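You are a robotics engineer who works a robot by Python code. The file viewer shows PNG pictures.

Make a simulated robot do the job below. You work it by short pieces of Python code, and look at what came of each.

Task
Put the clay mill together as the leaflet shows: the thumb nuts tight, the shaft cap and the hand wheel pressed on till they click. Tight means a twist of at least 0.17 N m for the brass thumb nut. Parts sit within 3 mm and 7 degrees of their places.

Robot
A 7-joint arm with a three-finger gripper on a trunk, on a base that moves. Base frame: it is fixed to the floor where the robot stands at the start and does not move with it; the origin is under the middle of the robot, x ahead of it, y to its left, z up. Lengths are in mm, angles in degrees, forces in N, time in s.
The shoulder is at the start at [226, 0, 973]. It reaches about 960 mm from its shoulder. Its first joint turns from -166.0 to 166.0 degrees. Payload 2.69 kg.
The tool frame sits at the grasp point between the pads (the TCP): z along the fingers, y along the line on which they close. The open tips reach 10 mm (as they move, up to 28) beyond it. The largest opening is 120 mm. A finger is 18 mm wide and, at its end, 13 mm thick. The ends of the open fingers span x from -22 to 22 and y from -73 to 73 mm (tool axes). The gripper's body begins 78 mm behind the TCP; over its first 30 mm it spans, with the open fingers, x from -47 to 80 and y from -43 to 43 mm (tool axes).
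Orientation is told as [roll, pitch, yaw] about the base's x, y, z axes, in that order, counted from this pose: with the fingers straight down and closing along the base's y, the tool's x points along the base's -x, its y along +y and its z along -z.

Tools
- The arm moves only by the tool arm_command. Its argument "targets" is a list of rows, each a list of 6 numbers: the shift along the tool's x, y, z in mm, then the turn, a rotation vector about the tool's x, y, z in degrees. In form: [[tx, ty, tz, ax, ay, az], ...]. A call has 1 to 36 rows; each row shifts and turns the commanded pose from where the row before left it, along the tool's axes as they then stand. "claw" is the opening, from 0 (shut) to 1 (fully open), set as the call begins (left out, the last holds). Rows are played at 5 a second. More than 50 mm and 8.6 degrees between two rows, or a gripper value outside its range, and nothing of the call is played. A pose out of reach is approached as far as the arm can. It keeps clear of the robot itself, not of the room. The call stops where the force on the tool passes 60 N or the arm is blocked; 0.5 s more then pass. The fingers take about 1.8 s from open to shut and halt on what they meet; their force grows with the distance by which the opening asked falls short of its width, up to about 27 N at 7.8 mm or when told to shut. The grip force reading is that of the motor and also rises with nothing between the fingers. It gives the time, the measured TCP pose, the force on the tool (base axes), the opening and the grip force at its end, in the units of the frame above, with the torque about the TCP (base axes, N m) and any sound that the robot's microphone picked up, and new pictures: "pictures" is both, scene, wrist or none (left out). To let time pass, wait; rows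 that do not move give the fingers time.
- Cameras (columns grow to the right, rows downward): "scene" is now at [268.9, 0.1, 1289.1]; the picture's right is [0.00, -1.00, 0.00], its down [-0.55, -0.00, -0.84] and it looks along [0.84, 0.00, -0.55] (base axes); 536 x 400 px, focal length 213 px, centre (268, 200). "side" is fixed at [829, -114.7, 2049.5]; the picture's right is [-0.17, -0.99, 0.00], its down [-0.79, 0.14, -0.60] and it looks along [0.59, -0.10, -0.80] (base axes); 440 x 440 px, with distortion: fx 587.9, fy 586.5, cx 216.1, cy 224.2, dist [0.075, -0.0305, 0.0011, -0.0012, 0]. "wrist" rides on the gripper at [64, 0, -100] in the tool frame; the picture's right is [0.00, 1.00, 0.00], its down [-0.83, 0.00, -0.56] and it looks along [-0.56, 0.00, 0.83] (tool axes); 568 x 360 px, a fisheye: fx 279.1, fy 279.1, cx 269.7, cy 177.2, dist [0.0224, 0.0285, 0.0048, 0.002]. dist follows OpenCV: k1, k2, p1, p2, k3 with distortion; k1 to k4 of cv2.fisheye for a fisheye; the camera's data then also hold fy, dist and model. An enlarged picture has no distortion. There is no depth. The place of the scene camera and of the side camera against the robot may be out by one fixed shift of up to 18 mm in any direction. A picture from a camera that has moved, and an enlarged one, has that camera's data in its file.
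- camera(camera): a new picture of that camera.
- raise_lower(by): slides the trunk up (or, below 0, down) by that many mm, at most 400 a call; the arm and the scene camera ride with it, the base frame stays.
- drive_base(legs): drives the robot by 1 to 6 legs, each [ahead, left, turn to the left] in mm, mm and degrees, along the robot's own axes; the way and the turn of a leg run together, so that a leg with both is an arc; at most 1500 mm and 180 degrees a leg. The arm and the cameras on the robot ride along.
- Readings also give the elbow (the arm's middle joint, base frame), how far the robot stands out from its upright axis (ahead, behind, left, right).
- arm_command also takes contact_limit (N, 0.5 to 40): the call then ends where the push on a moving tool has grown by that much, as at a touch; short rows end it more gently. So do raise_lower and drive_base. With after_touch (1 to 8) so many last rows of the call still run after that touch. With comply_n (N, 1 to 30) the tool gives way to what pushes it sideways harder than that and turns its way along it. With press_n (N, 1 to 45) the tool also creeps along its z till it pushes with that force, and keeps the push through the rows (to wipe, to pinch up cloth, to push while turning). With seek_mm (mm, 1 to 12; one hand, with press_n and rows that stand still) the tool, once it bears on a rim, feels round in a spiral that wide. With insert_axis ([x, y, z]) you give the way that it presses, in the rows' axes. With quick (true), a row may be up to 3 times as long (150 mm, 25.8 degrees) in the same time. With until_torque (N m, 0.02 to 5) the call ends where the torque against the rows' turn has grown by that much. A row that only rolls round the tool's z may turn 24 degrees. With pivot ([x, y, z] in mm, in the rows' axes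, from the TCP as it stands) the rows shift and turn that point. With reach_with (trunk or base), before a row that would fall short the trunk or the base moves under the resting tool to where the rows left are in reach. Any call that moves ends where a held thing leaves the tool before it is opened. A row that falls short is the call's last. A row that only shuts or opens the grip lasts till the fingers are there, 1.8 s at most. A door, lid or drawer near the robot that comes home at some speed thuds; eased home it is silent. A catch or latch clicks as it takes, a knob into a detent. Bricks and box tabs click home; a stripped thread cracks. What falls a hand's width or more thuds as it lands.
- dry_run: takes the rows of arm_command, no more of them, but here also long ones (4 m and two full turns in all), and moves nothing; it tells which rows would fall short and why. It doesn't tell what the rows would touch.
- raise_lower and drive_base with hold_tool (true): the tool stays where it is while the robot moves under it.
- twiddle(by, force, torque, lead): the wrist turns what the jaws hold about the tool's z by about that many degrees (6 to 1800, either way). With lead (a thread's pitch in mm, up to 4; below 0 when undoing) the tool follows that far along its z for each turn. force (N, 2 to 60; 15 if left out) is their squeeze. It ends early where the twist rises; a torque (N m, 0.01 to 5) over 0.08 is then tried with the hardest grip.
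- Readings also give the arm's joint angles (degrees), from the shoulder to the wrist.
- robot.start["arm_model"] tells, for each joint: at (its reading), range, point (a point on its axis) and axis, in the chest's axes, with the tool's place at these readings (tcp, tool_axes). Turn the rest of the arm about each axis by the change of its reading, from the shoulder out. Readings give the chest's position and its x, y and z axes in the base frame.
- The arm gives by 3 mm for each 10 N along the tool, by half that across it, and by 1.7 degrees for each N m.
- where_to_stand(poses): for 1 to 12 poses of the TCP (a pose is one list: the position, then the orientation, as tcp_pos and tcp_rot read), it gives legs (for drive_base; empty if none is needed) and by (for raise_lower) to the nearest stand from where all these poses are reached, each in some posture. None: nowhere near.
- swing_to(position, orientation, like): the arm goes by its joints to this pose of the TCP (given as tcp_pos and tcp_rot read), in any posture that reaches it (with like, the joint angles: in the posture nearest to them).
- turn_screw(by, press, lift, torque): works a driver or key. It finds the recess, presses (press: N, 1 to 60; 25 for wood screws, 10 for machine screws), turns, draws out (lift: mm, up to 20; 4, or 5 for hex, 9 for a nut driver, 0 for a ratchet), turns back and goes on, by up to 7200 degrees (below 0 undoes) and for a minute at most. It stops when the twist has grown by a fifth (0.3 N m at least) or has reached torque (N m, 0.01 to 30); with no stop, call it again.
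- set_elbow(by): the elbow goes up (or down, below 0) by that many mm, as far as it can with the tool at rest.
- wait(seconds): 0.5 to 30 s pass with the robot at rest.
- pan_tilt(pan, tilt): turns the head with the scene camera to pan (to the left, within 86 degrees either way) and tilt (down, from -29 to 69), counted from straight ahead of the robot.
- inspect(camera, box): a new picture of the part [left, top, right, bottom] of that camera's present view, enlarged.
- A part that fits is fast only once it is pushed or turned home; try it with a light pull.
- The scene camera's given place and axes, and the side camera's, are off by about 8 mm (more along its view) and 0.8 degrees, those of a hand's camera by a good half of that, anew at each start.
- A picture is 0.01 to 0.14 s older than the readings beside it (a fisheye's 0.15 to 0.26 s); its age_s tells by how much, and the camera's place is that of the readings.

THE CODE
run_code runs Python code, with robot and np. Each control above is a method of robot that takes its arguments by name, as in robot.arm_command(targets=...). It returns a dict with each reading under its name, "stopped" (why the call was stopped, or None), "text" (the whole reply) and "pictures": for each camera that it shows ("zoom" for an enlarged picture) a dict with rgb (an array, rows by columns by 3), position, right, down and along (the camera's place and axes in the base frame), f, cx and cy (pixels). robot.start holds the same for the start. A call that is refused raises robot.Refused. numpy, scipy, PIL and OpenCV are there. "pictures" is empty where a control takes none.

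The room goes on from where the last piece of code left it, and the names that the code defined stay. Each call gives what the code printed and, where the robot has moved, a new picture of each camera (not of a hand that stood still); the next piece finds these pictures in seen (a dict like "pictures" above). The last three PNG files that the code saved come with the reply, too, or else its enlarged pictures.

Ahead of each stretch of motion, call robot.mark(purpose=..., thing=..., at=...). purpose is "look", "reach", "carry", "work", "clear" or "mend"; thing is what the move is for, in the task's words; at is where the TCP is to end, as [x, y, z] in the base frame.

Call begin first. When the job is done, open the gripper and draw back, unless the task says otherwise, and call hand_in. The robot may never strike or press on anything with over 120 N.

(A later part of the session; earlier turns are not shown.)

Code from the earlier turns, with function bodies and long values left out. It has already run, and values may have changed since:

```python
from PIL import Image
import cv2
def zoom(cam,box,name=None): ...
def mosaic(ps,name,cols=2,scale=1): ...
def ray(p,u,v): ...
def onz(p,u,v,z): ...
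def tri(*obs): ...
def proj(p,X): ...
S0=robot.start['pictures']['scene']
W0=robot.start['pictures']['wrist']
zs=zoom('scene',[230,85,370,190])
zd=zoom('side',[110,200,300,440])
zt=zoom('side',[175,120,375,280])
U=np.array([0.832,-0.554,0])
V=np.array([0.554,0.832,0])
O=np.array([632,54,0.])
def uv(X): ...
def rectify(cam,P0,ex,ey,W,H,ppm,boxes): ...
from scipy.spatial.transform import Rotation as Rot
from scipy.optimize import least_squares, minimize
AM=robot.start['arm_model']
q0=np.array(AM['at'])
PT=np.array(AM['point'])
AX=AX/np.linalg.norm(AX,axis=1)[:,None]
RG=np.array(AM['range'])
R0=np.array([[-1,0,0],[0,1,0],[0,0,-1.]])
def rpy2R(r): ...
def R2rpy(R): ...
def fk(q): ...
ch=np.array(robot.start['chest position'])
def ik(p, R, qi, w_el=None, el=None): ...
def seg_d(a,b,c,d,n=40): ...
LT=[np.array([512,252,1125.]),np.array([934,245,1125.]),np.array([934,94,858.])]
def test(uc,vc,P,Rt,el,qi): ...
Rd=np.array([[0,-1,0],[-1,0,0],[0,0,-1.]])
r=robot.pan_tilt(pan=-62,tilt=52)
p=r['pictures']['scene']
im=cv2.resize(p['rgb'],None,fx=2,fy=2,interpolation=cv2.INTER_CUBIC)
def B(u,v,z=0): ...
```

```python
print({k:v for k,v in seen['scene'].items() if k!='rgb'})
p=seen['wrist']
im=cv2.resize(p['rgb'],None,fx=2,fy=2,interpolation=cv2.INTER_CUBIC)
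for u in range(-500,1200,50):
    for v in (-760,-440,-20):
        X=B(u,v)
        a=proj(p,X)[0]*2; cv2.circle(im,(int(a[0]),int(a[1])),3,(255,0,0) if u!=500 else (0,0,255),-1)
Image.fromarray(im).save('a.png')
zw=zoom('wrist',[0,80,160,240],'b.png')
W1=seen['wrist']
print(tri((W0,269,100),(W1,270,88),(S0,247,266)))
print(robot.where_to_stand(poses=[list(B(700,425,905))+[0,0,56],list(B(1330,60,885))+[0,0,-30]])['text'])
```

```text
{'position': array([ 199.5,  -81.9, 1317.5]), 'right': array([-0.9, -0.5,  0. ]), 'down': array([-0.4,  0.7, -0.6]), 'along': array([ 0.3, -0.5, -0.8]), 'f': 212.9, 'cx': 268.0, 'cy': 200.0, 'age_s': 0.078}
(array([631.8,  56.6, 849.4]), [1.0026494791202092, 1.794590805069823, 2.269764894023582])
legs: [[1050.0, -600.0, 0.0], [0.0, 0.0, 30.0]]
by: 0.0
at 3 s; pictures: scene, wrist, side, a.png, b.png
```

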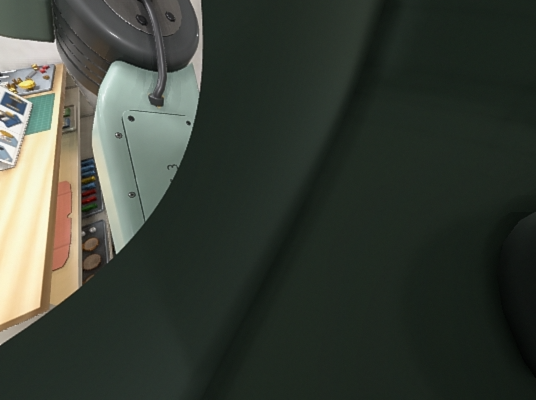

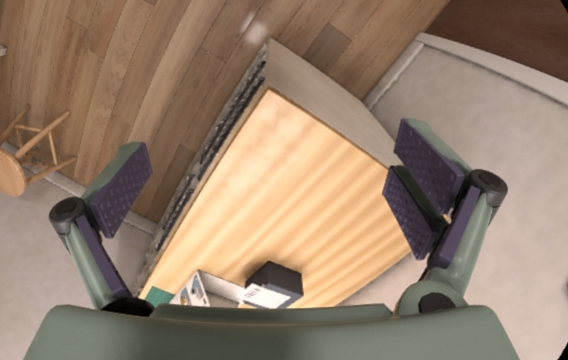

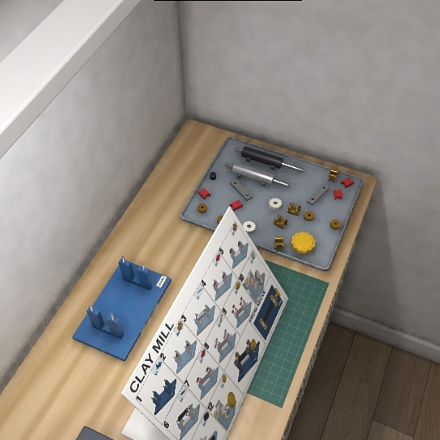

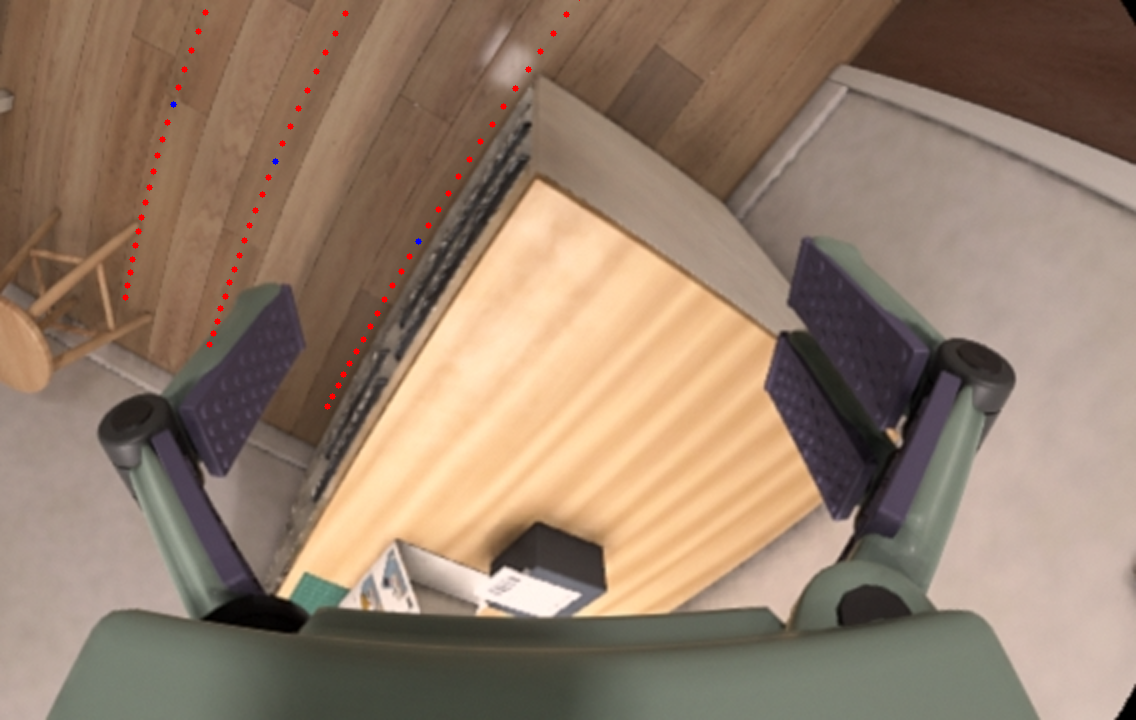

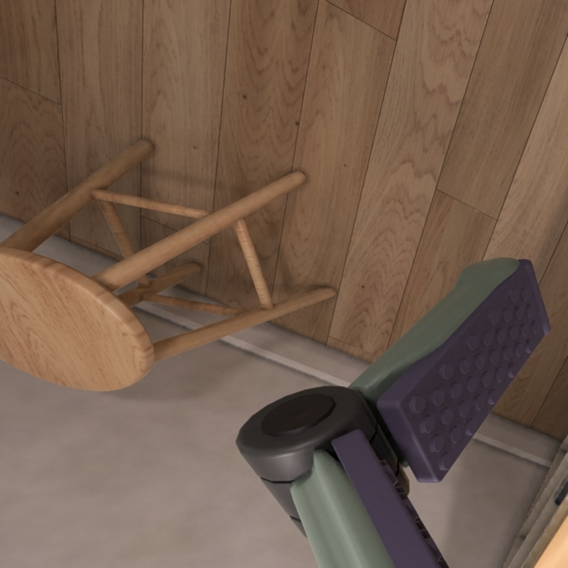

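```python
def legs_for(pose,wps):
    x,y,h=pose;L=[]
    for (u,v,H) in wps:
        T=B(u,v);th=np.radians(H-h);c,s=np.cos(np.radians(h)),np.sin(np.radians(h))
        d=np.array([[c,s],[-s,c]])@(T[:2]-[x,y])
        M=np.eye(2) if abs(th)<1e-6 else np.array([[np.sin(th),-(1-np.cos(th))],[1-np.cos(th),np.sin(th)]])/th
        a=np.linalg.solve(M,d);L.append([float(a[0]),float(a[1]),float(H-h)]);x,y,h=T[0],T[1],H
    return L
robot.mark(purpose='reach',thing='clay mill bench',at=list(B(440,150,1195)))
robot.pan_tilt(pan=0,tilt=35)
L=legs_for(r['robot x, y, heading'],[(0,-425,28),(500,-405,56.3)]);print(L)
r=robot.drive_base(legs=L);print(r['text'])
print(uv(list(r['robot x, y, heading'][:2])+[0]),uv(r['tcp_pos']))
```

```text
[[311.8071402962469, -391.3431030947438, 27.7], [143.36516427561676, -484.5411184251064, 28.299999999999997]]
time_s: 12.4
tcp_pos: [1084.8, -60.4, 1195.0]
tcp_rot: [0.3, -0.2, 56.4]
contact_force: [0.5, -0.2, 0.0]
wrist_torque: [0.0, 0.0, 0.03]
width: 120.1
grip_force: 0.0
joint angles: [54.7, 123.8, -52.2, 97.6, -46.7, 115.2, -115.0]
elbow: [1226.3, -344.2, 1254.5]
trunk travel left (down, up): [-612.0, 1.0]
robot x, y, heading: [818.6, -567.9, 56.4]
stands out: [619.0, 306.0, 306.0, 306.0]
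chest position: [885.2, -464.1, 1035.8]
chest axes: [[0.5536, 0.8328, -0.0001], [-0.8328, 0.5536, -0.0003], [-0.0001, 0.0002, 1.0]]
head pan, tilt: [0.0, 34.9]
[ 499.8 -414.     0. ] [ 440.1  155.7 1195. ]
at 12 s; pictures: scene, wrist, side
```

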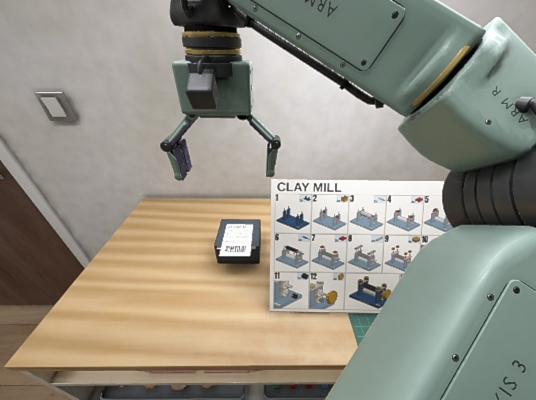

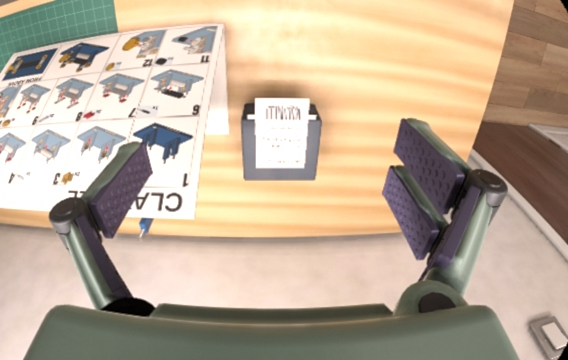

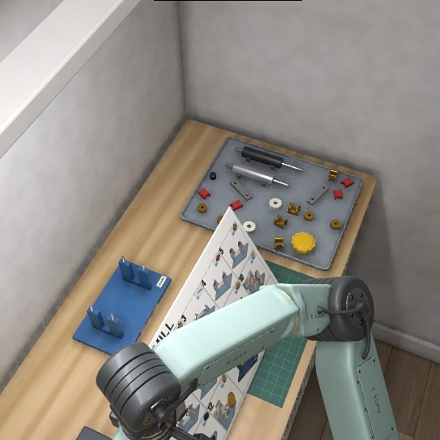

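```python
S2,W2=seen['scene'],seen['wrist']
za=zoom('scene',[262,170,452,318],'a.png')
zb=zoom('scene',[268,250,358,317]);zc=zoom('scene',[345,250,435,317])
zd2=zoom('scene',[305,190,395,257]);ze=zoom('scene',[365,190,455,257])
mosaic([zb,zc,zd2,ze],'b.png',2)
X,e=tri((S2,271.5,180),(W2,195,219),(zs,162,91),(zd,67,355));print('TL',uv(X),e)
X,e=tri((S2,271.5,180),(W2,195,219));print('TL',uv(X),e)
for px in [(5,366),(200,368),(340,370),(141,198),(260,199)]: print(uv(onz(S2,*px,850)))
```

```text
TL [ 506.8  249.6 1123.5] [2.829394053802953, 4.100167229296853, 4.482620121760084, 6.998455490801361]
TL [ 504.2  248.1 1121.7] [0.6315784254896006, 0.6315784254891514]
[ -9.9   3.4 850. ]
[367.    0.3 850. ]
[634.5  -2.7 850. ]
[-28.2 576.9 850. ]
[464.3 570.  850. ]
at 12 s; pictures: a.png, b.png
```

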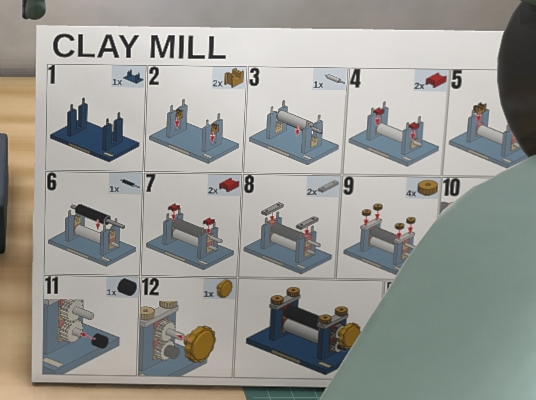

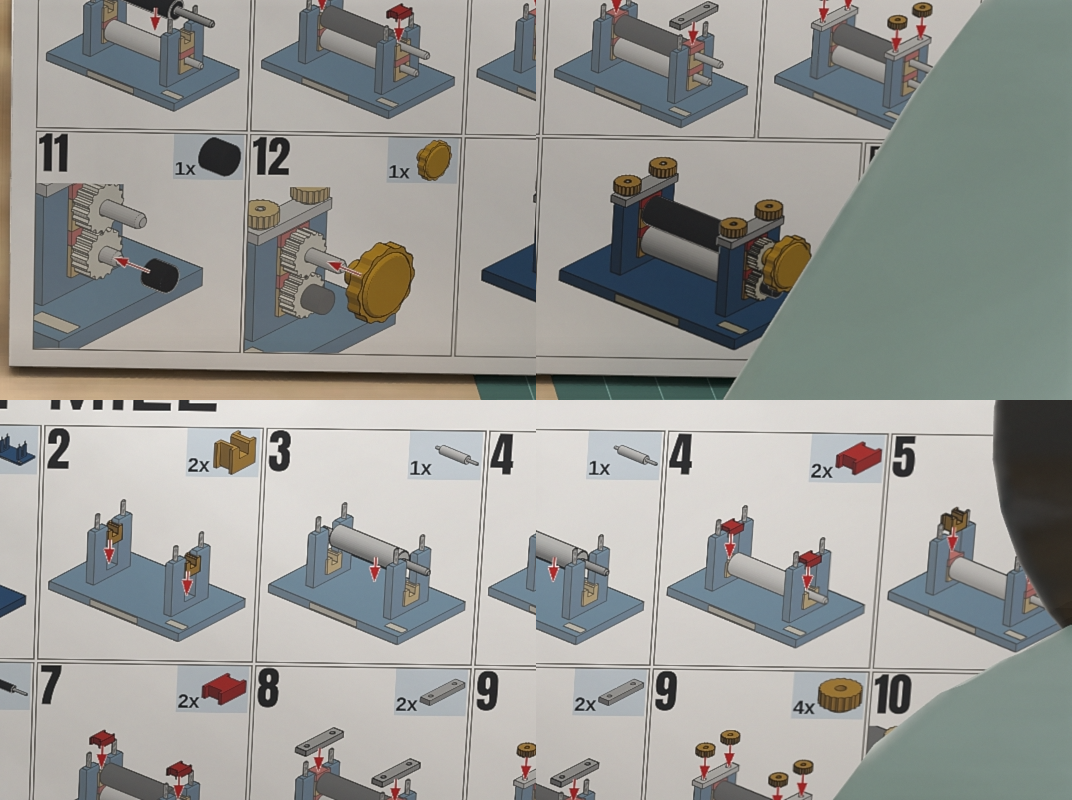

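```python
robot.mark(purpose='reach',thing='clay mill bench',at=list(B(790,235,1195)))
L=legs_for(r['robot x, y, heading'],[(850,-338,56.4)]);print(L)
r=robot.drive_base(legs=L);print(r['text'])
print(uv(list(r['robot x, y, heading'][:2])+[0]),uv(r['tcp_pos']))
```

```text
[[76.01229387686388, -349.7130637245014, 0.0]]
time_s: 15.8
tcp_pos: [1416.0, -189.5, 1194.5]
tcp_rot: [0.2, -0.2, 56.5]
contact_force: [0.7, 0.1, 0.6]
wrist_torque: [-0.03, -0.02, -0.01]
width: 120.1
grip_force: 0.1
joint angles: [54.7, 123.8, -52.2, 97.6, -46.7, 115.2, -115.0]
elbow: [1560.2, -471.4, 1253.6]
trunk travel left (down, up): [-612.0, 1.0]
robot x, y, heading: [1147.3, -700.4, 56.5]
stands out: [619.0, 306.0, 306.0, 306.0]
chest position: [1219.0, -593.3, 1034.6]
chest axes: [[0.5511, 0.8344, 0.0], [-0.8344, 0.5511, -0.0002], [-0.0001, 0.0001, 1.0]]
head pan, tilt: [0.0, 34.9]
[ 846.7 -342.2    0. ] [ 787.2  231.7 1194.5]
at 16 s; pictures: scene, wrist, side
```

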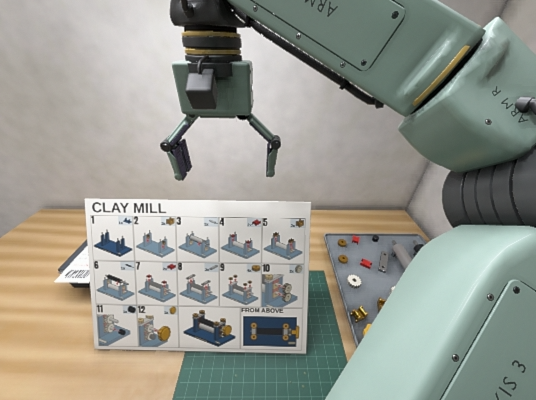

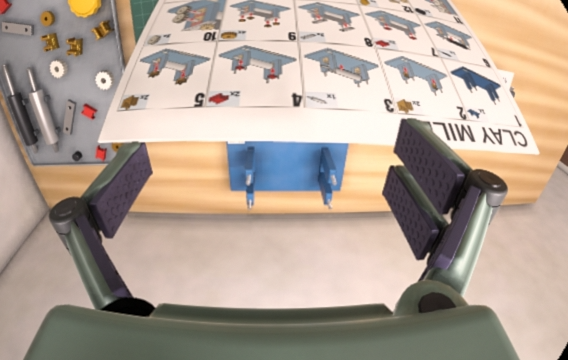

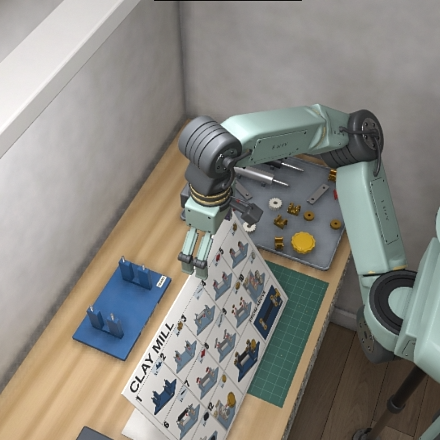

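```python
np.set_printoptions(precision=2,suppress=True,linewidth=150)
W3,S3,D3=seen['wrist'],seen['scene'],seen['side'];r3=r
def camR(p): return np.stack([p['right'],p['down'],p['along']],1)
for p,rr in ((W0,robot.start),(W3,r3)):
    Rt=rpy2R(rr['tcp_rot']);print(Rt.T@(p['position']-np.array(rr['tcp_pos'])),(Rt.T@camR(p)).round(4).tolist())
a=robot.camera(camera='wrist');print(a['text'],a['pictures']['wrist']['position'],W3['position'],a.keys())
zl=zoom('wrist',[60,130,180,250]);zr=zoom('wrist',[360,110,510,270])
mosaic([zl,zr],'a.png',2,1.4)
print({k:v for k,v in zl.items() if k!='rgb'},zl['rgb'].shape)
zm3=zoom('wrist',[220,130,360,220],'b.png')
zt3=zoom('wrist',[0,0,140,180],'c.png')
```

```text
[ 64.85  -0.98 -99.13] [[0.0044, -0.8318, -0.555], [1.0, 0.0033, 0.0029], [-0.0006, -0.555, 0.8319]]
[ 65.92  -1.54 -99.24] [[0.0046, -0.8308, -0.5566], [1.0, 0.0022, 0.005], [-0.0029, -0.5566, 0.8308]]
taken [1381.  -245.8 1293.5] [1381.  -245.8 1293.5] dict_keys(['stopped', 'text', 'taken', 'pictures'])
{'position': array([1381. , -245.8, 1293.5]), 'right': array([-0.84,  0.55,  0.01]), 'down': array([0.46, 0.69, 0.56]), 'along': array([ 0.3 ,  0.47, -0.83]), 'f': 955.9, 'cx': 885.5, 'cy': 228.3, 'age_s': 0.202} (568, 568, 3)
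at 16 s; pictures: a.png, b.png, c.png
```

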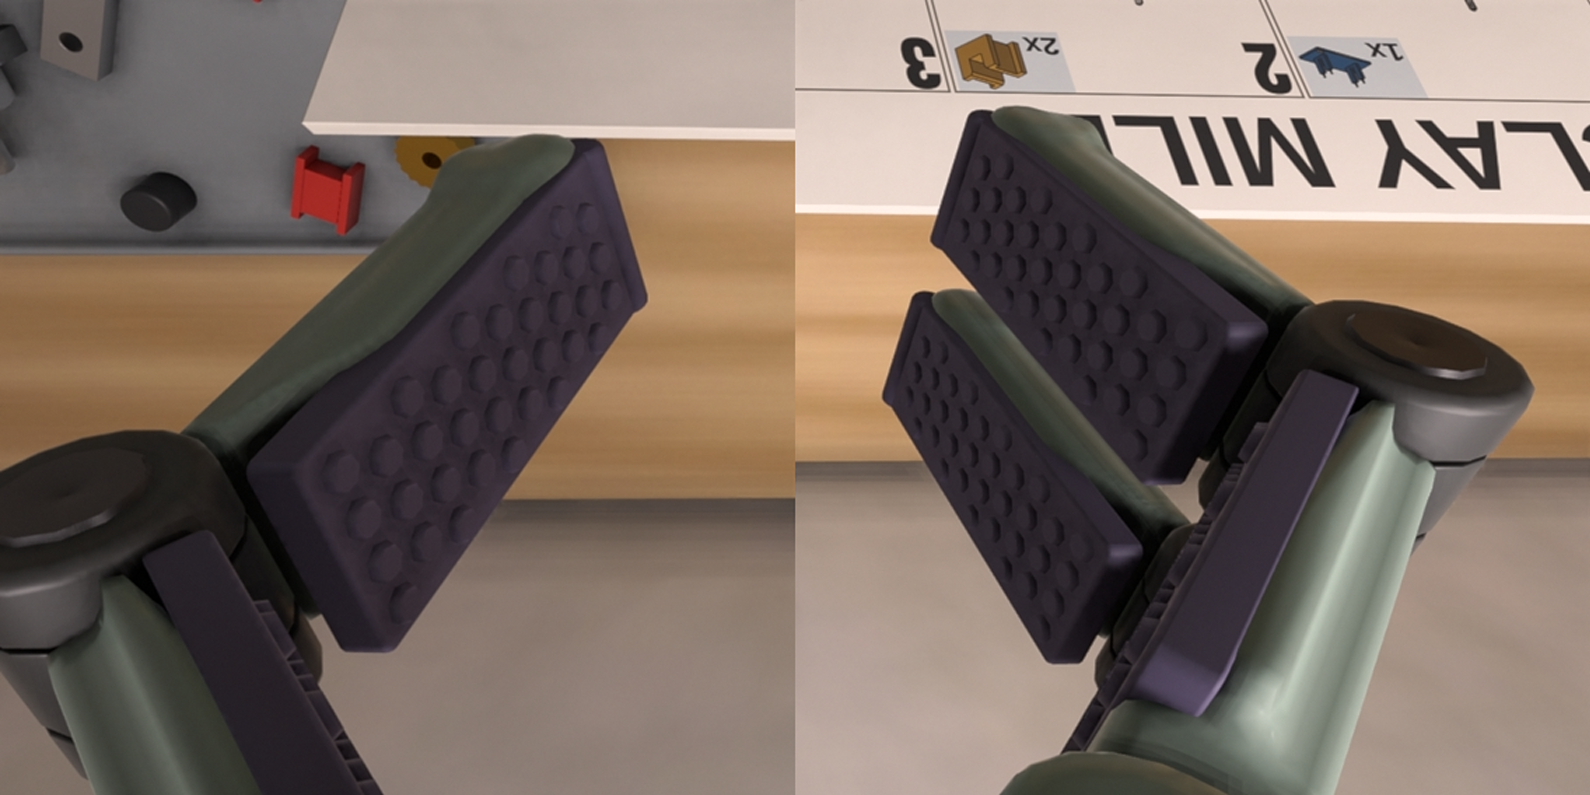

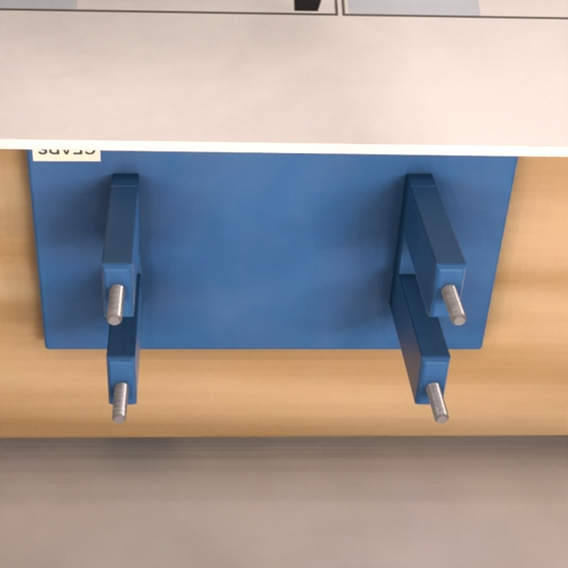

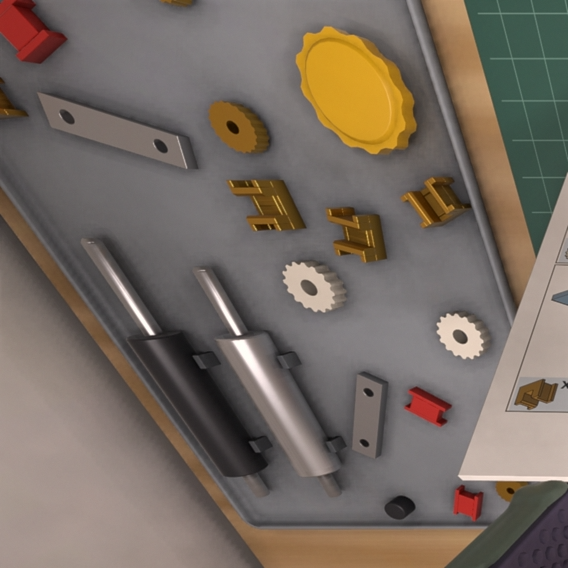

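```python
th=np.arctan2(2,3)
RC0=np.array([[0,-np.cos(th),-np.sin(th)],[1,0,0],[0,-np.sin(th),np.cos(th)]]);TC0=np.array([64,0,-100.])
obsF=[(zl,598,143,0,(9,-1,0)),(zl,647,298,0,(-9,-1,0)),(zl,250,468,0,(9,-1,1)),(zl,392,650,0,(-9,-1,1)),
(zr,973,113,795,(22,1,0)),(zr,931,242,795,(4,1,0)),(zr,1230,325,795,(22,1,1)),(zr,1150,483,795,(4,1,1)),
(zr,915,294,795,(-4,1,0)),(zr,882,398,795,(-4-18,1,0)),(zr,1112,545,795,(-4,1,1)),(zr,1047,662,795,(-22,1,1))]
def resF(x):
    R=RC0@Rot.from_rotvec(x[3:6]).as_matrix();t=TC0+x[:3];o=[]
    for p,u,v,off,(X,s,b) in obsF:
        c=R.T@(np.array([X,s*(60+b*x[7]),10-b*x[6]])-t)
        o+=[p['f']*c[0]/c[2]+p['cx']-(u-off)/1.4,p['f']*c[1]/c[2]+p['cy']-v/1.4]
    return np.r_[np.array(o)/3,x[3:6]/0.008]
s=least_squares(resF,[0,0,0,0,0,0,35,0]);print(s.x[:3],np.degrees(s.x[3:6]),s.x[6:],s.fun*3)
# studs: side zooms (fresh) and wrist
sA=zoom('side',[100,250,174,324]);sB=zoom('side',[70,295,144,369])
for n,a,b in [('RB',(sA,134,38),(zm3,119,417)),('RF',(sA,254,85),(zm3,114,319)),('LB',(sB,123,62),(zm3,442,417)),('LF',(sB,250,115),(zm3,459,319))]:
    X,e=tri(a,b);print(n,uv(X),e)
for n,a,b in [('base RB',(zm3,45,349),None),('base LB',(zm3,482,348),None)]: print(n,uv(onz(*a,862)))
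mosaic([sA,sB],'a.png',2,2)
```

```text
[ 2.32  1.48 -1.62] [-0.99 -0.54 -0.12] [45.6   2.63] [ -2.66  -0.07  -2.28   3.42  15.29  -2.9  -13.03   1.05  -3.25  -3.35  -1.81  -0.86   2.95  -2.01  -2.28   2.03  -1.65  -0.69  -0.77   0.22   1.51
   1.5    2.88   2.37  -6.49  -3.53  -0.75]
RB [817.44 438.49 978.53] [3.9249362323230956, 3.924936232322693]
RF [816.11 387.83 983.8 ] [2.2913060377857204, 2.291306037785748]
LB [691.63 443.42 970.23] [1.9931894334786904, 1.993189433478324]
LF [691.79 393.47 972.49] [0.3554966171600095, 0.3554966171597826]
base RB [859.51 490.04 862.  ]
base LB [644.31 488.88 862.  ]
at 16 s; pictures: a.png
```

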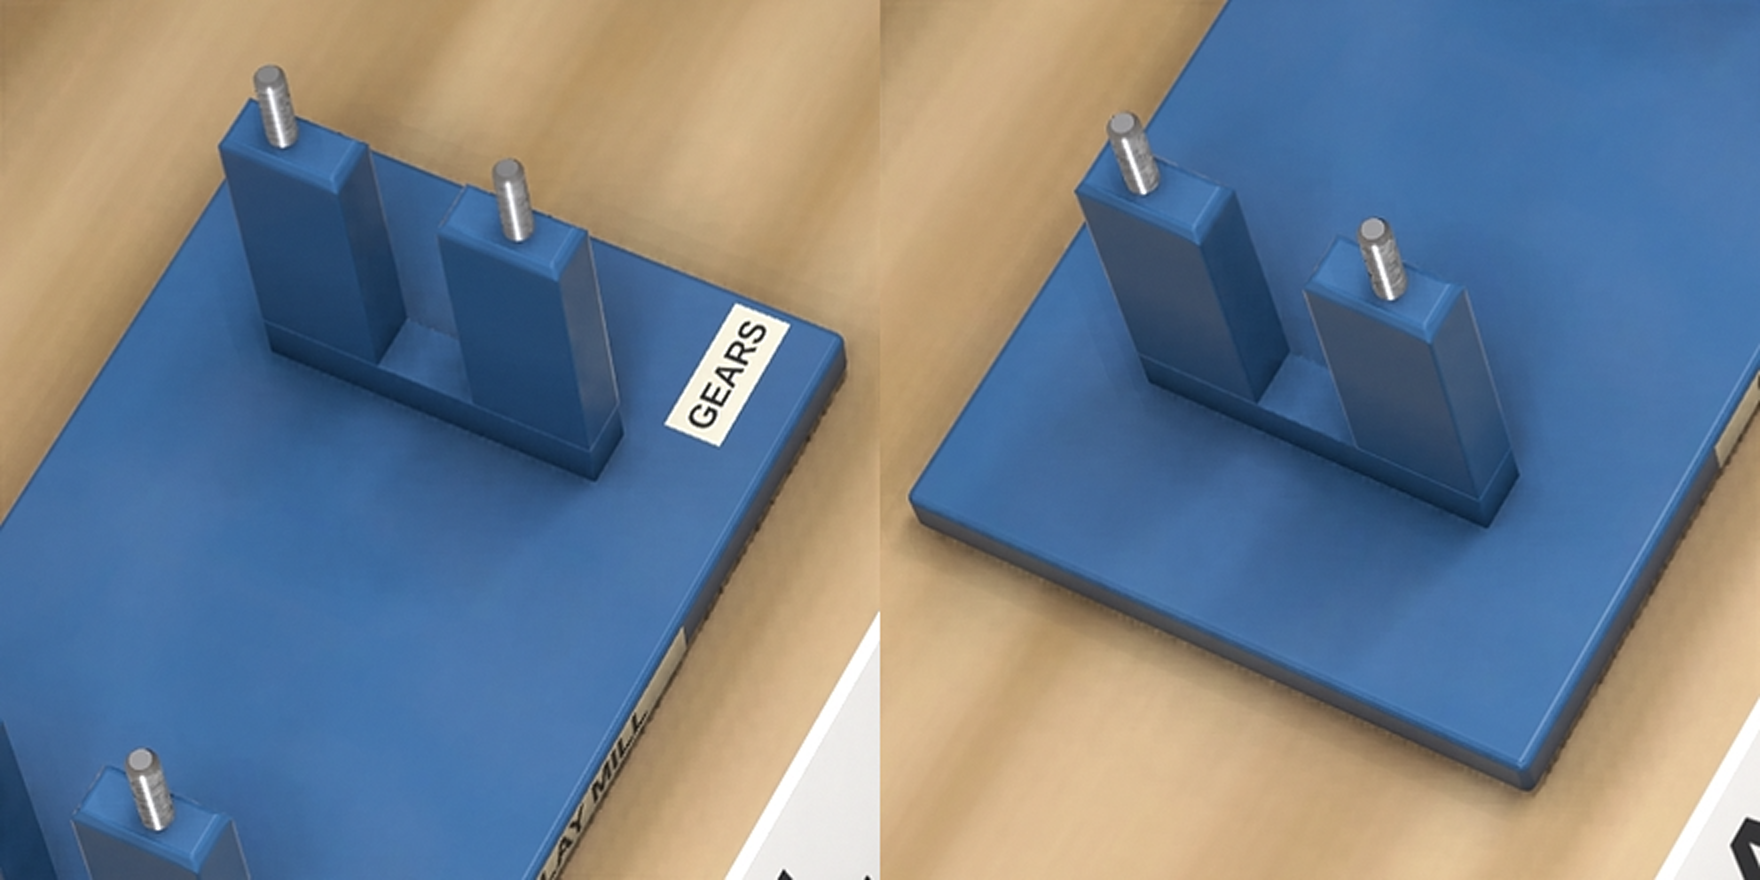

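```python
import pickle,copy
a_=np.radians(-33.66);U=np.array([np.cos(a_),np.sin(a_),0]);V=np.array([-np.sin(a_),np.cos(a_),0])
MT=np.stack([U,V,[0,0,1.]],1)   # bench -> base
def B(u,v,z=0): return O+MT@np.array([u,v,z],float)
def uv(X): return MT.T@(np.array(X,float)-O)
def orth(R):
    a,_,b=np.linalg.svd(R);return a@b
CAL={'wrist':np.zeros(6),'side':np.zeros(6),'scene':np.zeros(6)}
class View:
    def __init__(s,p,kind):
        s.rgb=p['rgb'];s.kind=kind;s.f=p['f'];s.fy=p.get('fy',p['f']);s.cx=p['cx'];s.cy=p['cy'];s.model=p.get('model');s.dist=p.get('dist')
        s.t0=uv(p['position']);s.R0=MT.T@orth(camR(p));s.dp=np.zeros(6)
    def pose(s,cal=None,dp=None):
        c=CAL[s.kind] if cal is None else cal
        dp=s.dp if dp is None else dp
        Rg=Rot.from_rotvec(dp[3:]).as_matrix()@s.R0
        if s.kind=='wrist': return s.t0+dp[:3]+Rg@RC0.T@c[:3],Rg@Rot.from_rotvec(c[3:]).as_matrix()
        return s.t0+dp[:3]+c[:3],Rg@Rot.from_rotvec(c[3:]).as_matrix()
    def tool(s):
        Rt=Rot.from_rotvec(s.dp[3:]).as_matrix()@s.R0@RC0.T;return s.t0+s.dp[:3]-Rt@TC0,Rt
    def pd(s,cal=None,dp=None):
        t,R=s.pose(cal,dp)
        return dict(position=t,right=R[:,0],down=R[:,1],along=R[:,2],f=s.f,fy=s.fy,cx=s.cx,cy=s.cy,model=s.model,dist=s.dist)
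    def proj(s,X,cal=None,dp=None):
        if s.model: return proj(s.pd(cal,dp),X)
        t,R=s.pose(cal,dp);c=(np.atleast_2d(X)-t)@R
        return np.stack([s.f*c[:,0]/c[:,2]+s.cx,s.fy*c[:,1]/c[:,2]+s.cy],1)
    def ray(s,u,v): return ray(s.pd(),u,v)
    def onz(s,u,v,z): return onz(s.pd(),u,v,z)
def Z(cam,box): return View(zoom(cam,[float(b) for b in box]),cam)
def full(cam): return View(robot.camera(camera=cam)['pictures'][cam],cam)
def boxfor(F,pts,pad=3,minw=0):
    q=F.proj(np.array(pts,float));lo=q.min(0)-pad;hi=q.max(0)+pad
    c=(lo+hi)/2;h=np.maximum((hi-lo).max()/2,minw/2);H,W=F.rgb.shape[:2]
    return [max(0,c[0]-h),max(0,c[1]-h),min(W,c[0]+h),min(H,c[1]+h)]
def Zat(cam,X,rad,F=None):
    F=F or full(cam);X=np.array(X,float)
    return Z(cam,boxfor(F,[X+rad*np.array(d) for d in [(1,0,0),(-1,0,0),(0,1,0),(0,-1,0),(0,0,1),(0,0,-1)]],0))
def plane_img(views,P0,ex,ey,W,H,ppm,grid=None,lab=(0,0)):
    xs,ys=np.meshgrid((np.arange(int(W*ppm))-W*ppm/2)/ppm,(H*ppm/2-np.arange(int(H*ppm)))/ppm)
    X=(np.array(P0,float)+xs[...,None]*np.array(ex)+ys[...,None]*np.array(ey)).reshape(-1,3)
    out=np.zeros(xs.shape+(3,),np.uint8)
    for s in (views if isinstance(views,list) else [views]):
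        q=s.proj(X).reshape(xs.shape+(2,)).astype(np.float32);h,w=s.rgb.shape[:2]
        m=(q[...,0]>1)&(q[...,0]<w-2)&(q[...,1]>1)&(q[...,1]<h-2)
        out[m]=cv2.remap(s.rgb,q[...,0],q[...,1],cv2.INTER_CUBIC)[m]
    if grid:
        ov=out.copy()
        for g in np.arange(np.ceil((lab[0]-W/2)/grid)*grid,lab[0]+W/2,grid):
            x=int(round((g-lab[0]+W/2)*ppm));cv2.line(ov,(x,0),(x,out.shape[0]),(0,255,255),1);cv2.putText(out,'%g'%g,(x+2,12),0,0.4,(255,255,0),1);cv2.putText(ov,'%g'%g,(x+2,12),0,0.4,(255,255,0),1)
        for g in np.arange(np.ceil((lab[1]-H/2)/grid)*grid,lab[1]+H/2,grid):
            y=int(round((lab[1]+H/2-g)*ppm));cv2.line(ov,(0,y),(out.shape[1],y),(0,255,255),1);cv2.putText(out,'%g'%g,(2,y-2),0,0.4,(255,255,0),1);cv2.putText(ov,'%g'%g,(2,y-2),0,0.4,(255,255,0),1)
        out=cv2.addWeighted(out,0.7,ov,0.3,0)
    return out
def top(views,c,W,H,ppm,grid=None): return plane_img(views,c,[1,0,0],[0,1,0],W,H,ppm,grid,c[:2])
def save(im,n='a.png'): Image.fromarray(im).save(n)
vzt=View(zt,'side');vzt3=View(zt3,'wrist');vzm3=View(zm3,'wrist');vsA=View(sA,'side');vsB=View(sB,'side')
w3b=Z('wrist',[20,0,115,95]);w3c=Z('wrist',[20,60,125,165])
sT=[Z('side',b) for b in ([255,190,329,264],[285,180,359,254])]
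s3=Z('scene',[322,228,432,338])
mosaic([top([vzt],[1210,220,866],380,440,2,50),top([vzt3,w3c,w3b],[1210,220,866],380,440,2,50)],'a.png',2)
save(cv2.resize(s3.rgb,None,fx=2,fy=2),'b.png')
```

```text
at 16 s; pictures: a.png, b.png
```

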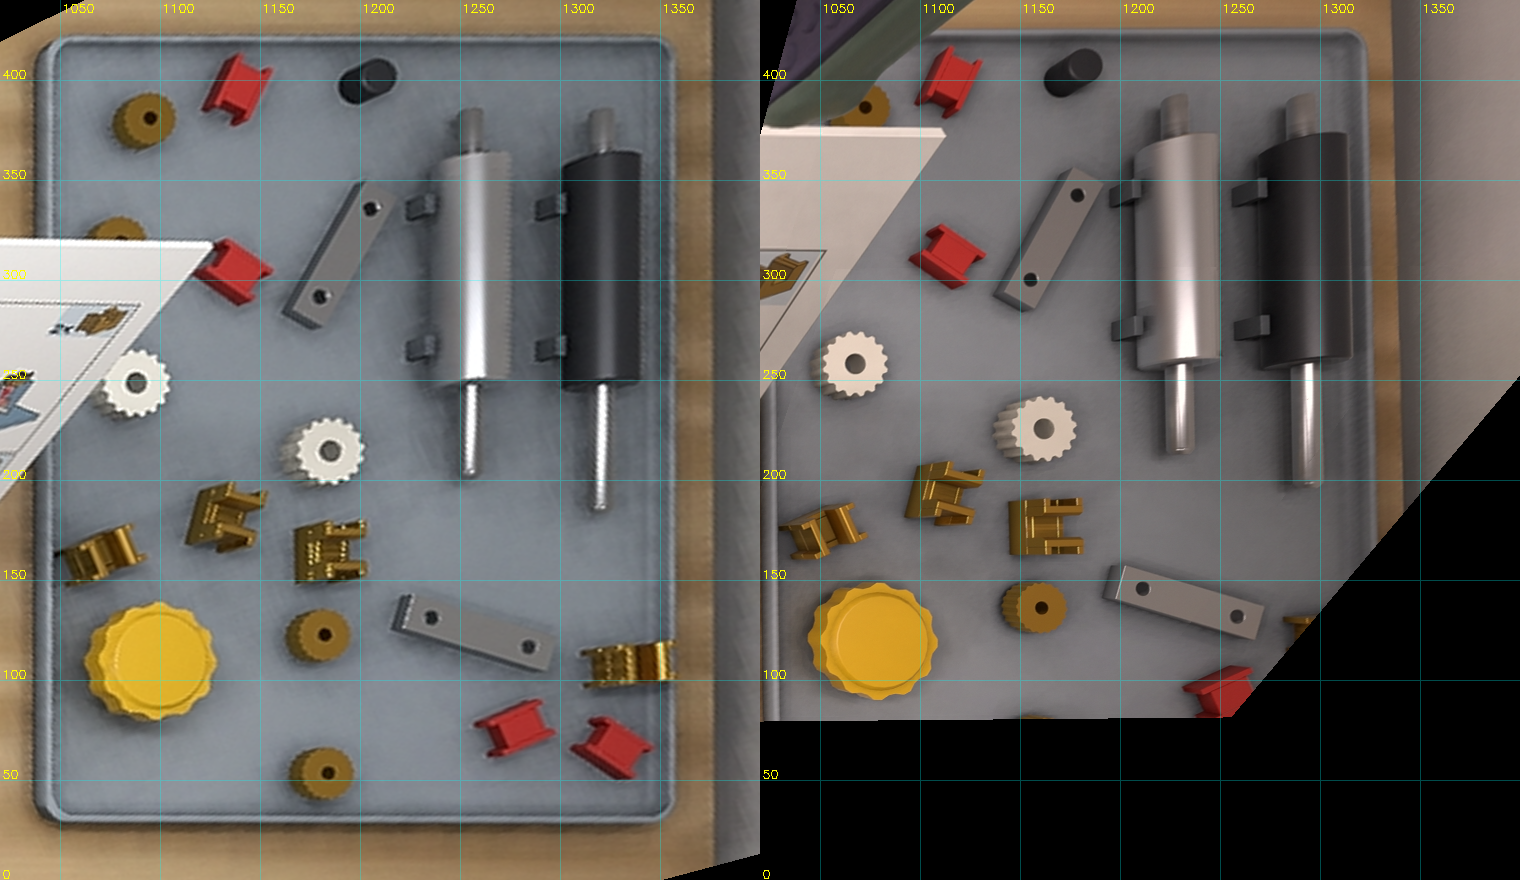

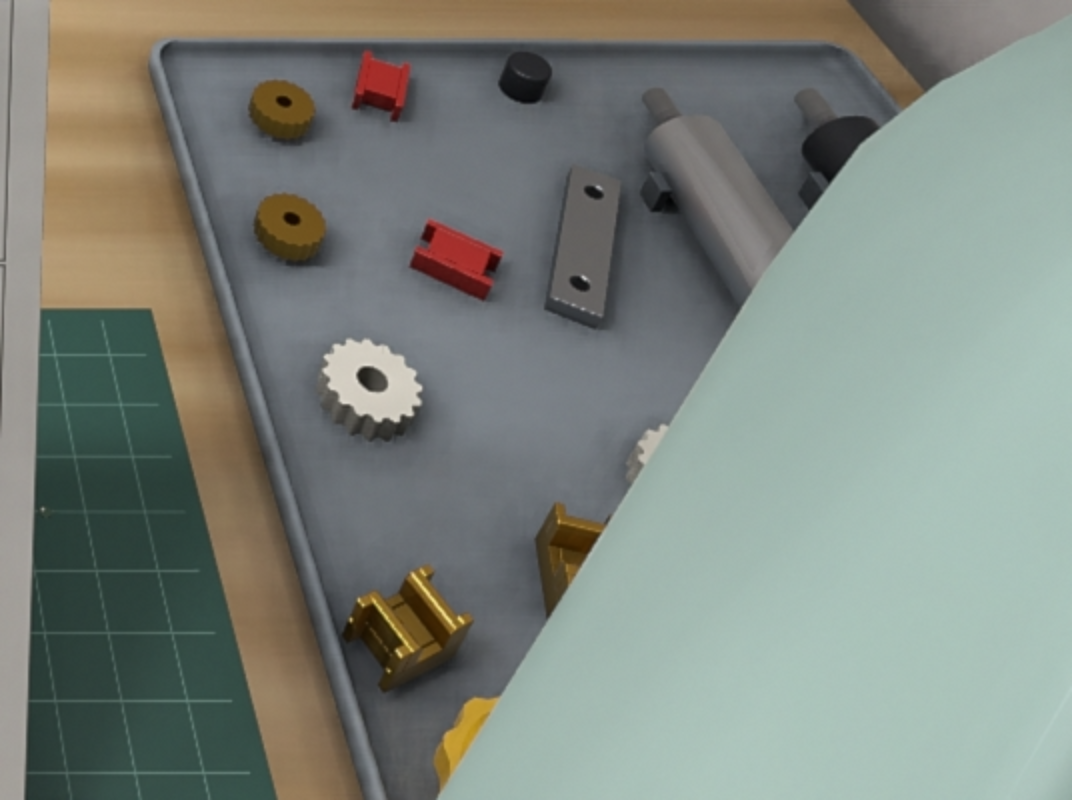

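```python
def Rz(psi,tilt=0,roll=0):
    # psi: clockwise from 'camera on the robot side'; tilt about tool y
    return Rot.from_euler('z',-psi,degrees=True).as_matrix()@Rd@Rot.from_euler('y',tilt,degrees=True).as_matrix()@Rot.from_euler('x',roll,degrees=True).as_matrix()
def rpose(r): return uv(r['tcp_pos']),MT.T@rpy2R(r['tcp_rot'])
def now(): return full('wrist').tool()
def ang(R):
    Rr=R@Rd.T; e=Rot.from_matrix(Rr).as_euler('zxy',degrees=True); return np.array([(-e[0])%360,e[1],e[2]])
def rows_between(poses):
    out=[]
    for (p,R),(p2,R2) in zip(poses[:-1],poses[1:]):
        out.append([float(x) for x in np.r_[R.T@(p2-p),np.degrees(Rot.from_matrix(R.T@R2).as_rotvec())]])
    return out
from scipy.spatial.transform import Slerp
def plan(start,wps,step=35,astep=8,rnd=40):
    P=[np.array(start[0],float)]+[np.array(w[0],float) for w in wps];Rs=[start[1]]+[w[1] for w in wps]
    pts=[P[0]];rs=[Rs[0]];cost=[0]
    for i in range(len(P)-1):
        d=np.linalg.norm(P[i+1]-P[i]);a=np.degrees(Rot.from_matrix(Rs[i].T@Rs[i+1]).magnitude())
        n=max(2,int(max(d/2,a/0.5)));sl=Slerp([0,1],Rot.from_matrix([Rs[i],Rs[i+1]]))
        for k in range(1,n+1):
            pts.append(P[i]+(P[i+1]-P[i])*k/n);rs.append(sl(k/n).as_matrix());cost.append(cost[-1]+max(d/step,a/astep)/n)
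    pts=np.array(pts);cost=np.array(cost)
    if len(P)>2 and rnd:
        s=np.r_[0,np.cumsum(np.linalg.norm(np.diff(pts,axis=0),axis=1))];q=pts.copy()
        for i in range(len(pts)):
            w=min(rnd,s[i],s[-1]-s[i])
            if w>1: ss=np.linspace(s[i]-w,s[i]+w,21);q[i]=[np.interp(ss,s,pts[:,k]).mean() for k in range(3)]
        pts=q
    n=max(1,int(np.ceil(cost[-1]-1e-6)));idx=[int(np.argmin(abs(cost-cost[-1]*k/n))) for k in range(n+1)];idx[-1]=len(cost)-1
    return [(pts[i],rs[i]) for i in idx]
LOG=[]
def leaf_clear(r):
    q=r['joint angles'];C=np.array(r['chest position']);A=np.array(r['chest axes']).T
    pts=np.array([uv(C+A@p) for p in fk(q)[2]])
    return min(seg_d(pts[i],pts[j],LT[k],LT[k+1]) for i,j in [(1,3),(3,4),(4,5)] for k in (0,1))
def rep(r):
    global last
    last=r;p,R=rpose(r);c,Rc=now();LOG.append((r['time_s'],p,R,c,Rc,r['joint angles']))
    print('t%.0f'%r['time_s'],'cam',c,ang(Rc),'tcp-cam',p-c,'F',MT.T@np.array(r['contact_force']),'T',MT.T@np.array(r['wrist_torque']),'w',r['width'],'g',r['grip_force'])
    print('    q',r['joint angles'],'elbow',uv(r['elbow']).round(0),'leaf %.0f'%leaf_clear(r),'trunk',r['trunk travel left (down, up)'][1],'stop:',r['stopped'],[l for l in r['text'].split('\n') if not any(l.startswith(k) for k in ('time_s','tcp_','contact_force:','wrist_torque','width','grip_force','joint ang','elbow','trunk tr','robot x','stands','chest','head'))])
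def go(wps,w=None,step=35,astep=8,rnd=40,dry=False,still=0,start=None,**kw):
    ps=plan(start or now(),wps,step,astep,rnd);rows=rows_between(ps)+[[0.]*6]*still
    if dry: print(len(rows),robot.dry_run(targets=rows[:36])['text']);return
    if w is not None: kw['claw']=float(w/120)
    while rows:
        n=len(rows) if len(rows)<=36 else min(36,len(rows)//2+1)
        r=robot.arm_command(targets=rows[:n],**kw);rows=rows[n:]
        if r['stopped']: break
    rep(r);return r
def mark(purpose,thing,p): robot.mark(purpose=purpose,thing=thing,at=[float(x) for x in B(*p)])
LT=[np.array([505,250,1124.]),np.array([927,248,1124.]),np.array([927,94,855.])]
print(now()[0],ang(now()[1]))
wp=[([900,265,1195],Rz(30)),([1040,250,1150],Rz(75))]
go(wp,dry=True)
```

```text
[ 788.48  230.18 1193.87] [359.58   0.33   0.37]
10 would fall short: row 4, 5, 6, 7, 8 (row 4: the arm would meet the robot's body; short by 18.0 mm and 5.0 degrees; another posture of the arm reaches the last pose; with reach_with the robot looks for a place from which the rows are in reach)
at 16 s; pictures: scene, wrist, side
```

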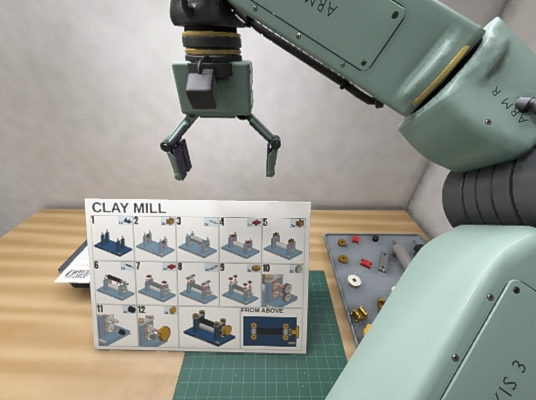

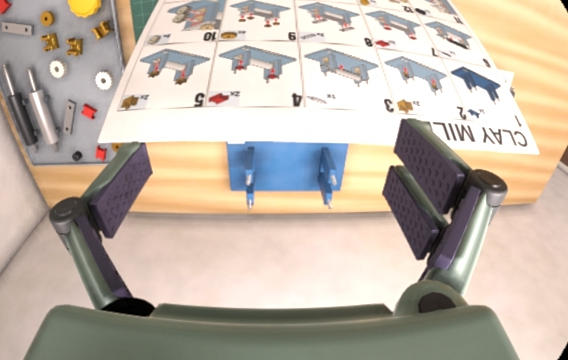

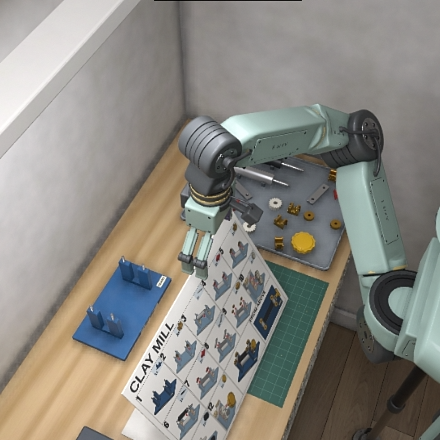

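```python
for wp in ([([860,350,1190],Rz(30)),([960,390,1100],Rz(70))],
           [([860,350,1190],Rz(30)),([960,390,1100],Rz(70)),([1100,280,1030],Rz(140)),([1160,175,950],Rz(180)),([1160,175,890],Rz(180))],
           [([900,320,1195],Rz(30)),([1040,300,1130],Rz(75)),([1160,175,950],Rz(180)),([1160,175,890],Rz(180))],
           [([860,350,1190],Rz(30)),([960,390,1100],Rz(70)),([1100,280,1030],Rz(140)),([1290,100,950],Rz(180)),([1290,80,885],Rz(180))],
           [([860,350,1190],Rz(30)),([960,390,1100],Rz(70)),([1100,280,1030],Rz(140)),([1155,60,950],Rz(180)),([1155,60,885],Rz(180))],
           [([860,350,1190],Rz(30)),([960,390,1100],Rz(70)),([1100,280,1030],Rz(140)),([1070,120,950],Rz(180)),([1070,120,885],Rz(180))]):
    go(wp,dry=True,step=45)
```

```text
9 would fall short: row 2 (row 2: joint 2, 6 at its end (1 is at the shoulder); short by 12.0 mm and 3.0 degrees; another posture of the arm reaches the last pose; with reach_with the robot looks for a place from which the rows are in reach)
24 would fall short: row 2 (row 2: joint 2, 6 at its end (1 is at the shoulder); short by 13.0 mm and 3.0 degrees; another posture of the arm reaches the last pose; with reach_with the robot looks for a place from which the rows are in reach)
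24 would fall short: row 2 (row 2: joint 2, 6 at its end (1 is at the shoulder); short by 25.0 mm and 5.0 degrees; another posture of the arm reaches the last pose; with reach_with the robot looks for a place from which the rows are in reach)
26 would fall short: row 2 (row 2: joint 2, 6 at its end (1 is at the shoulder); short by 12.0 mm and 3.0 degrees; another posture of the arm reaches the last pose; with reach_with the robot looks for a place from which the rows are in reach)
25 would fall short: row 2, 23 (row 2: joint 2, 6 at its end (1 is at the shoulder); short by 12.0 mm and 3.0 degrees; another posture of the arm reaches the last pose; with reach_with the robot looks for a place from which the rows are in reach)
24 would fall short: row 2 (row 2: joint 2, 6 at its end (1 is at the shoulder); short by 13.0 mm and 3.0 degrees; another posture of the arm reaches the last pose; with reach_with the robot looks for a place from which the rows are in reach)
at 16 s; pictures: scene, wrist, side
```

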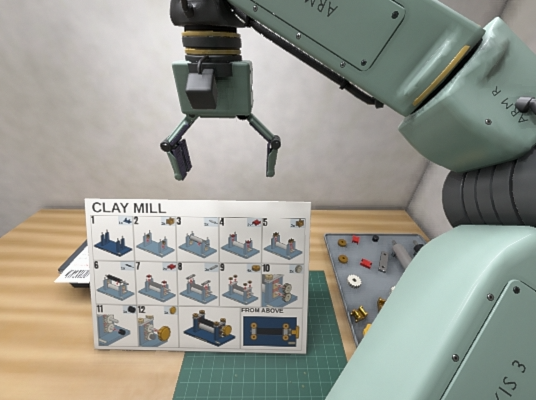

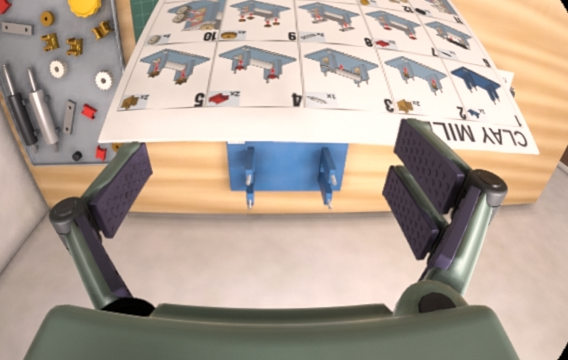

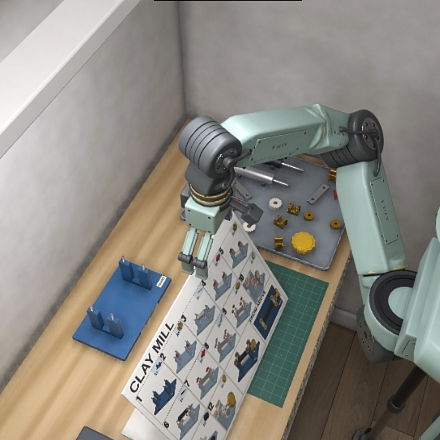

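```python
wp=[([835,345,1160],Rz(20)),([930,385,1095],Rz(55)),([1030,340,1060],Rz(95))]
ps_=plan(now(),wp,40);t=robot.dry_run(targets=rows_between(ps_))['text'];print(t)
if 'every row' in t:
    mark('reach','brass bearing',wp[-1][0])
    go(wp,step=40,w=60)
```

```text
every row is in reach
t19 cam [1031.56  338.76 1060.11] [94.97 -0.2  -0.26] tcp-cam [-0.5   0.62  2.19] F [0.94 0.75 0.8 ] T [ 0.01 -0.02 -0.02] w 60.0 g 0.0
    q [74.0, 117.1, -76.2, 91.2, -62.2, 101.9, -61.1] elbow [1138.   10. 1206.] leaf 207 trunk 1.0 stop: None ["joints allow a turn about the tool's z of: [0.0, -110.0]"]
at 19 s; pictures: scene, wrist, side
```

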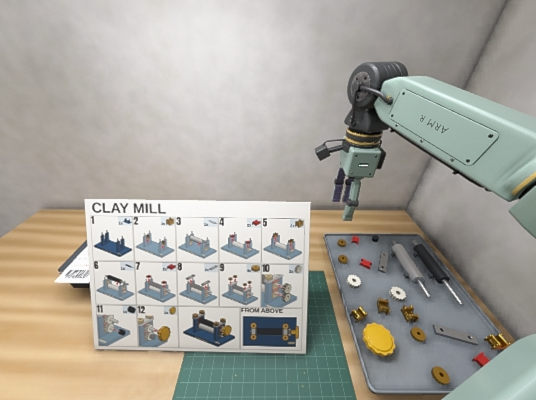

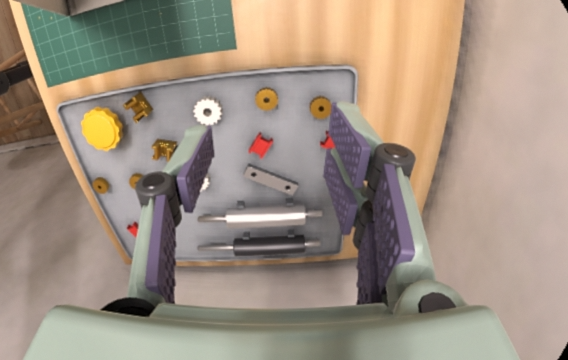

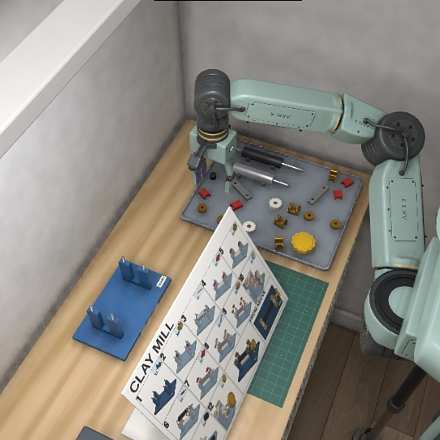

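```python
F4=full('wrist')
w4=[Z('wrist',b) for b in ([70,70,190,200],[170,70,290,190],[240,75,345,200],[180,170,340,270])]
FS=full('scene');FD=full('side')
s4=[Z('scene',b) for b in ([325,228,415,295],[335,270,425,337],[390,300,480,367],[400,330,494,400])]
d4=[Z('side',b) for b in ([185,165,259,239],[235,175,309,249],[285,170,359,244])]
mosaic([top(w4,[1190,230,866],340,420,2,50),top(s4,[1190,230,866],340,420,2,50)],'a.png',2)
print(FS.t0,View(S3,'scene').t0,FS.R0.round(4).tolist(),View(S3,'scene').R0.round(4).tolist())
save(cv2.resize(Z('scene',[305,120,395,230]).rgb,None,fx=1.5,fy=1.5),'b.png')
```

```text
[ 846.52  -71.97 1348.7 ] [ 846.07  -72.03 1348.1 ] [[1.0, 0.0019, -0.0027], [0.0033, -0.5725, 0.8199], [0.0, -0.8199, -0.5725]] [[1.0, 0.002, -0.0026], [0.0033, -0.5726, 0.8198], [0.0002, -0.8198, -0.5726]]
at 19 s; pictures: a.png, b.png
```

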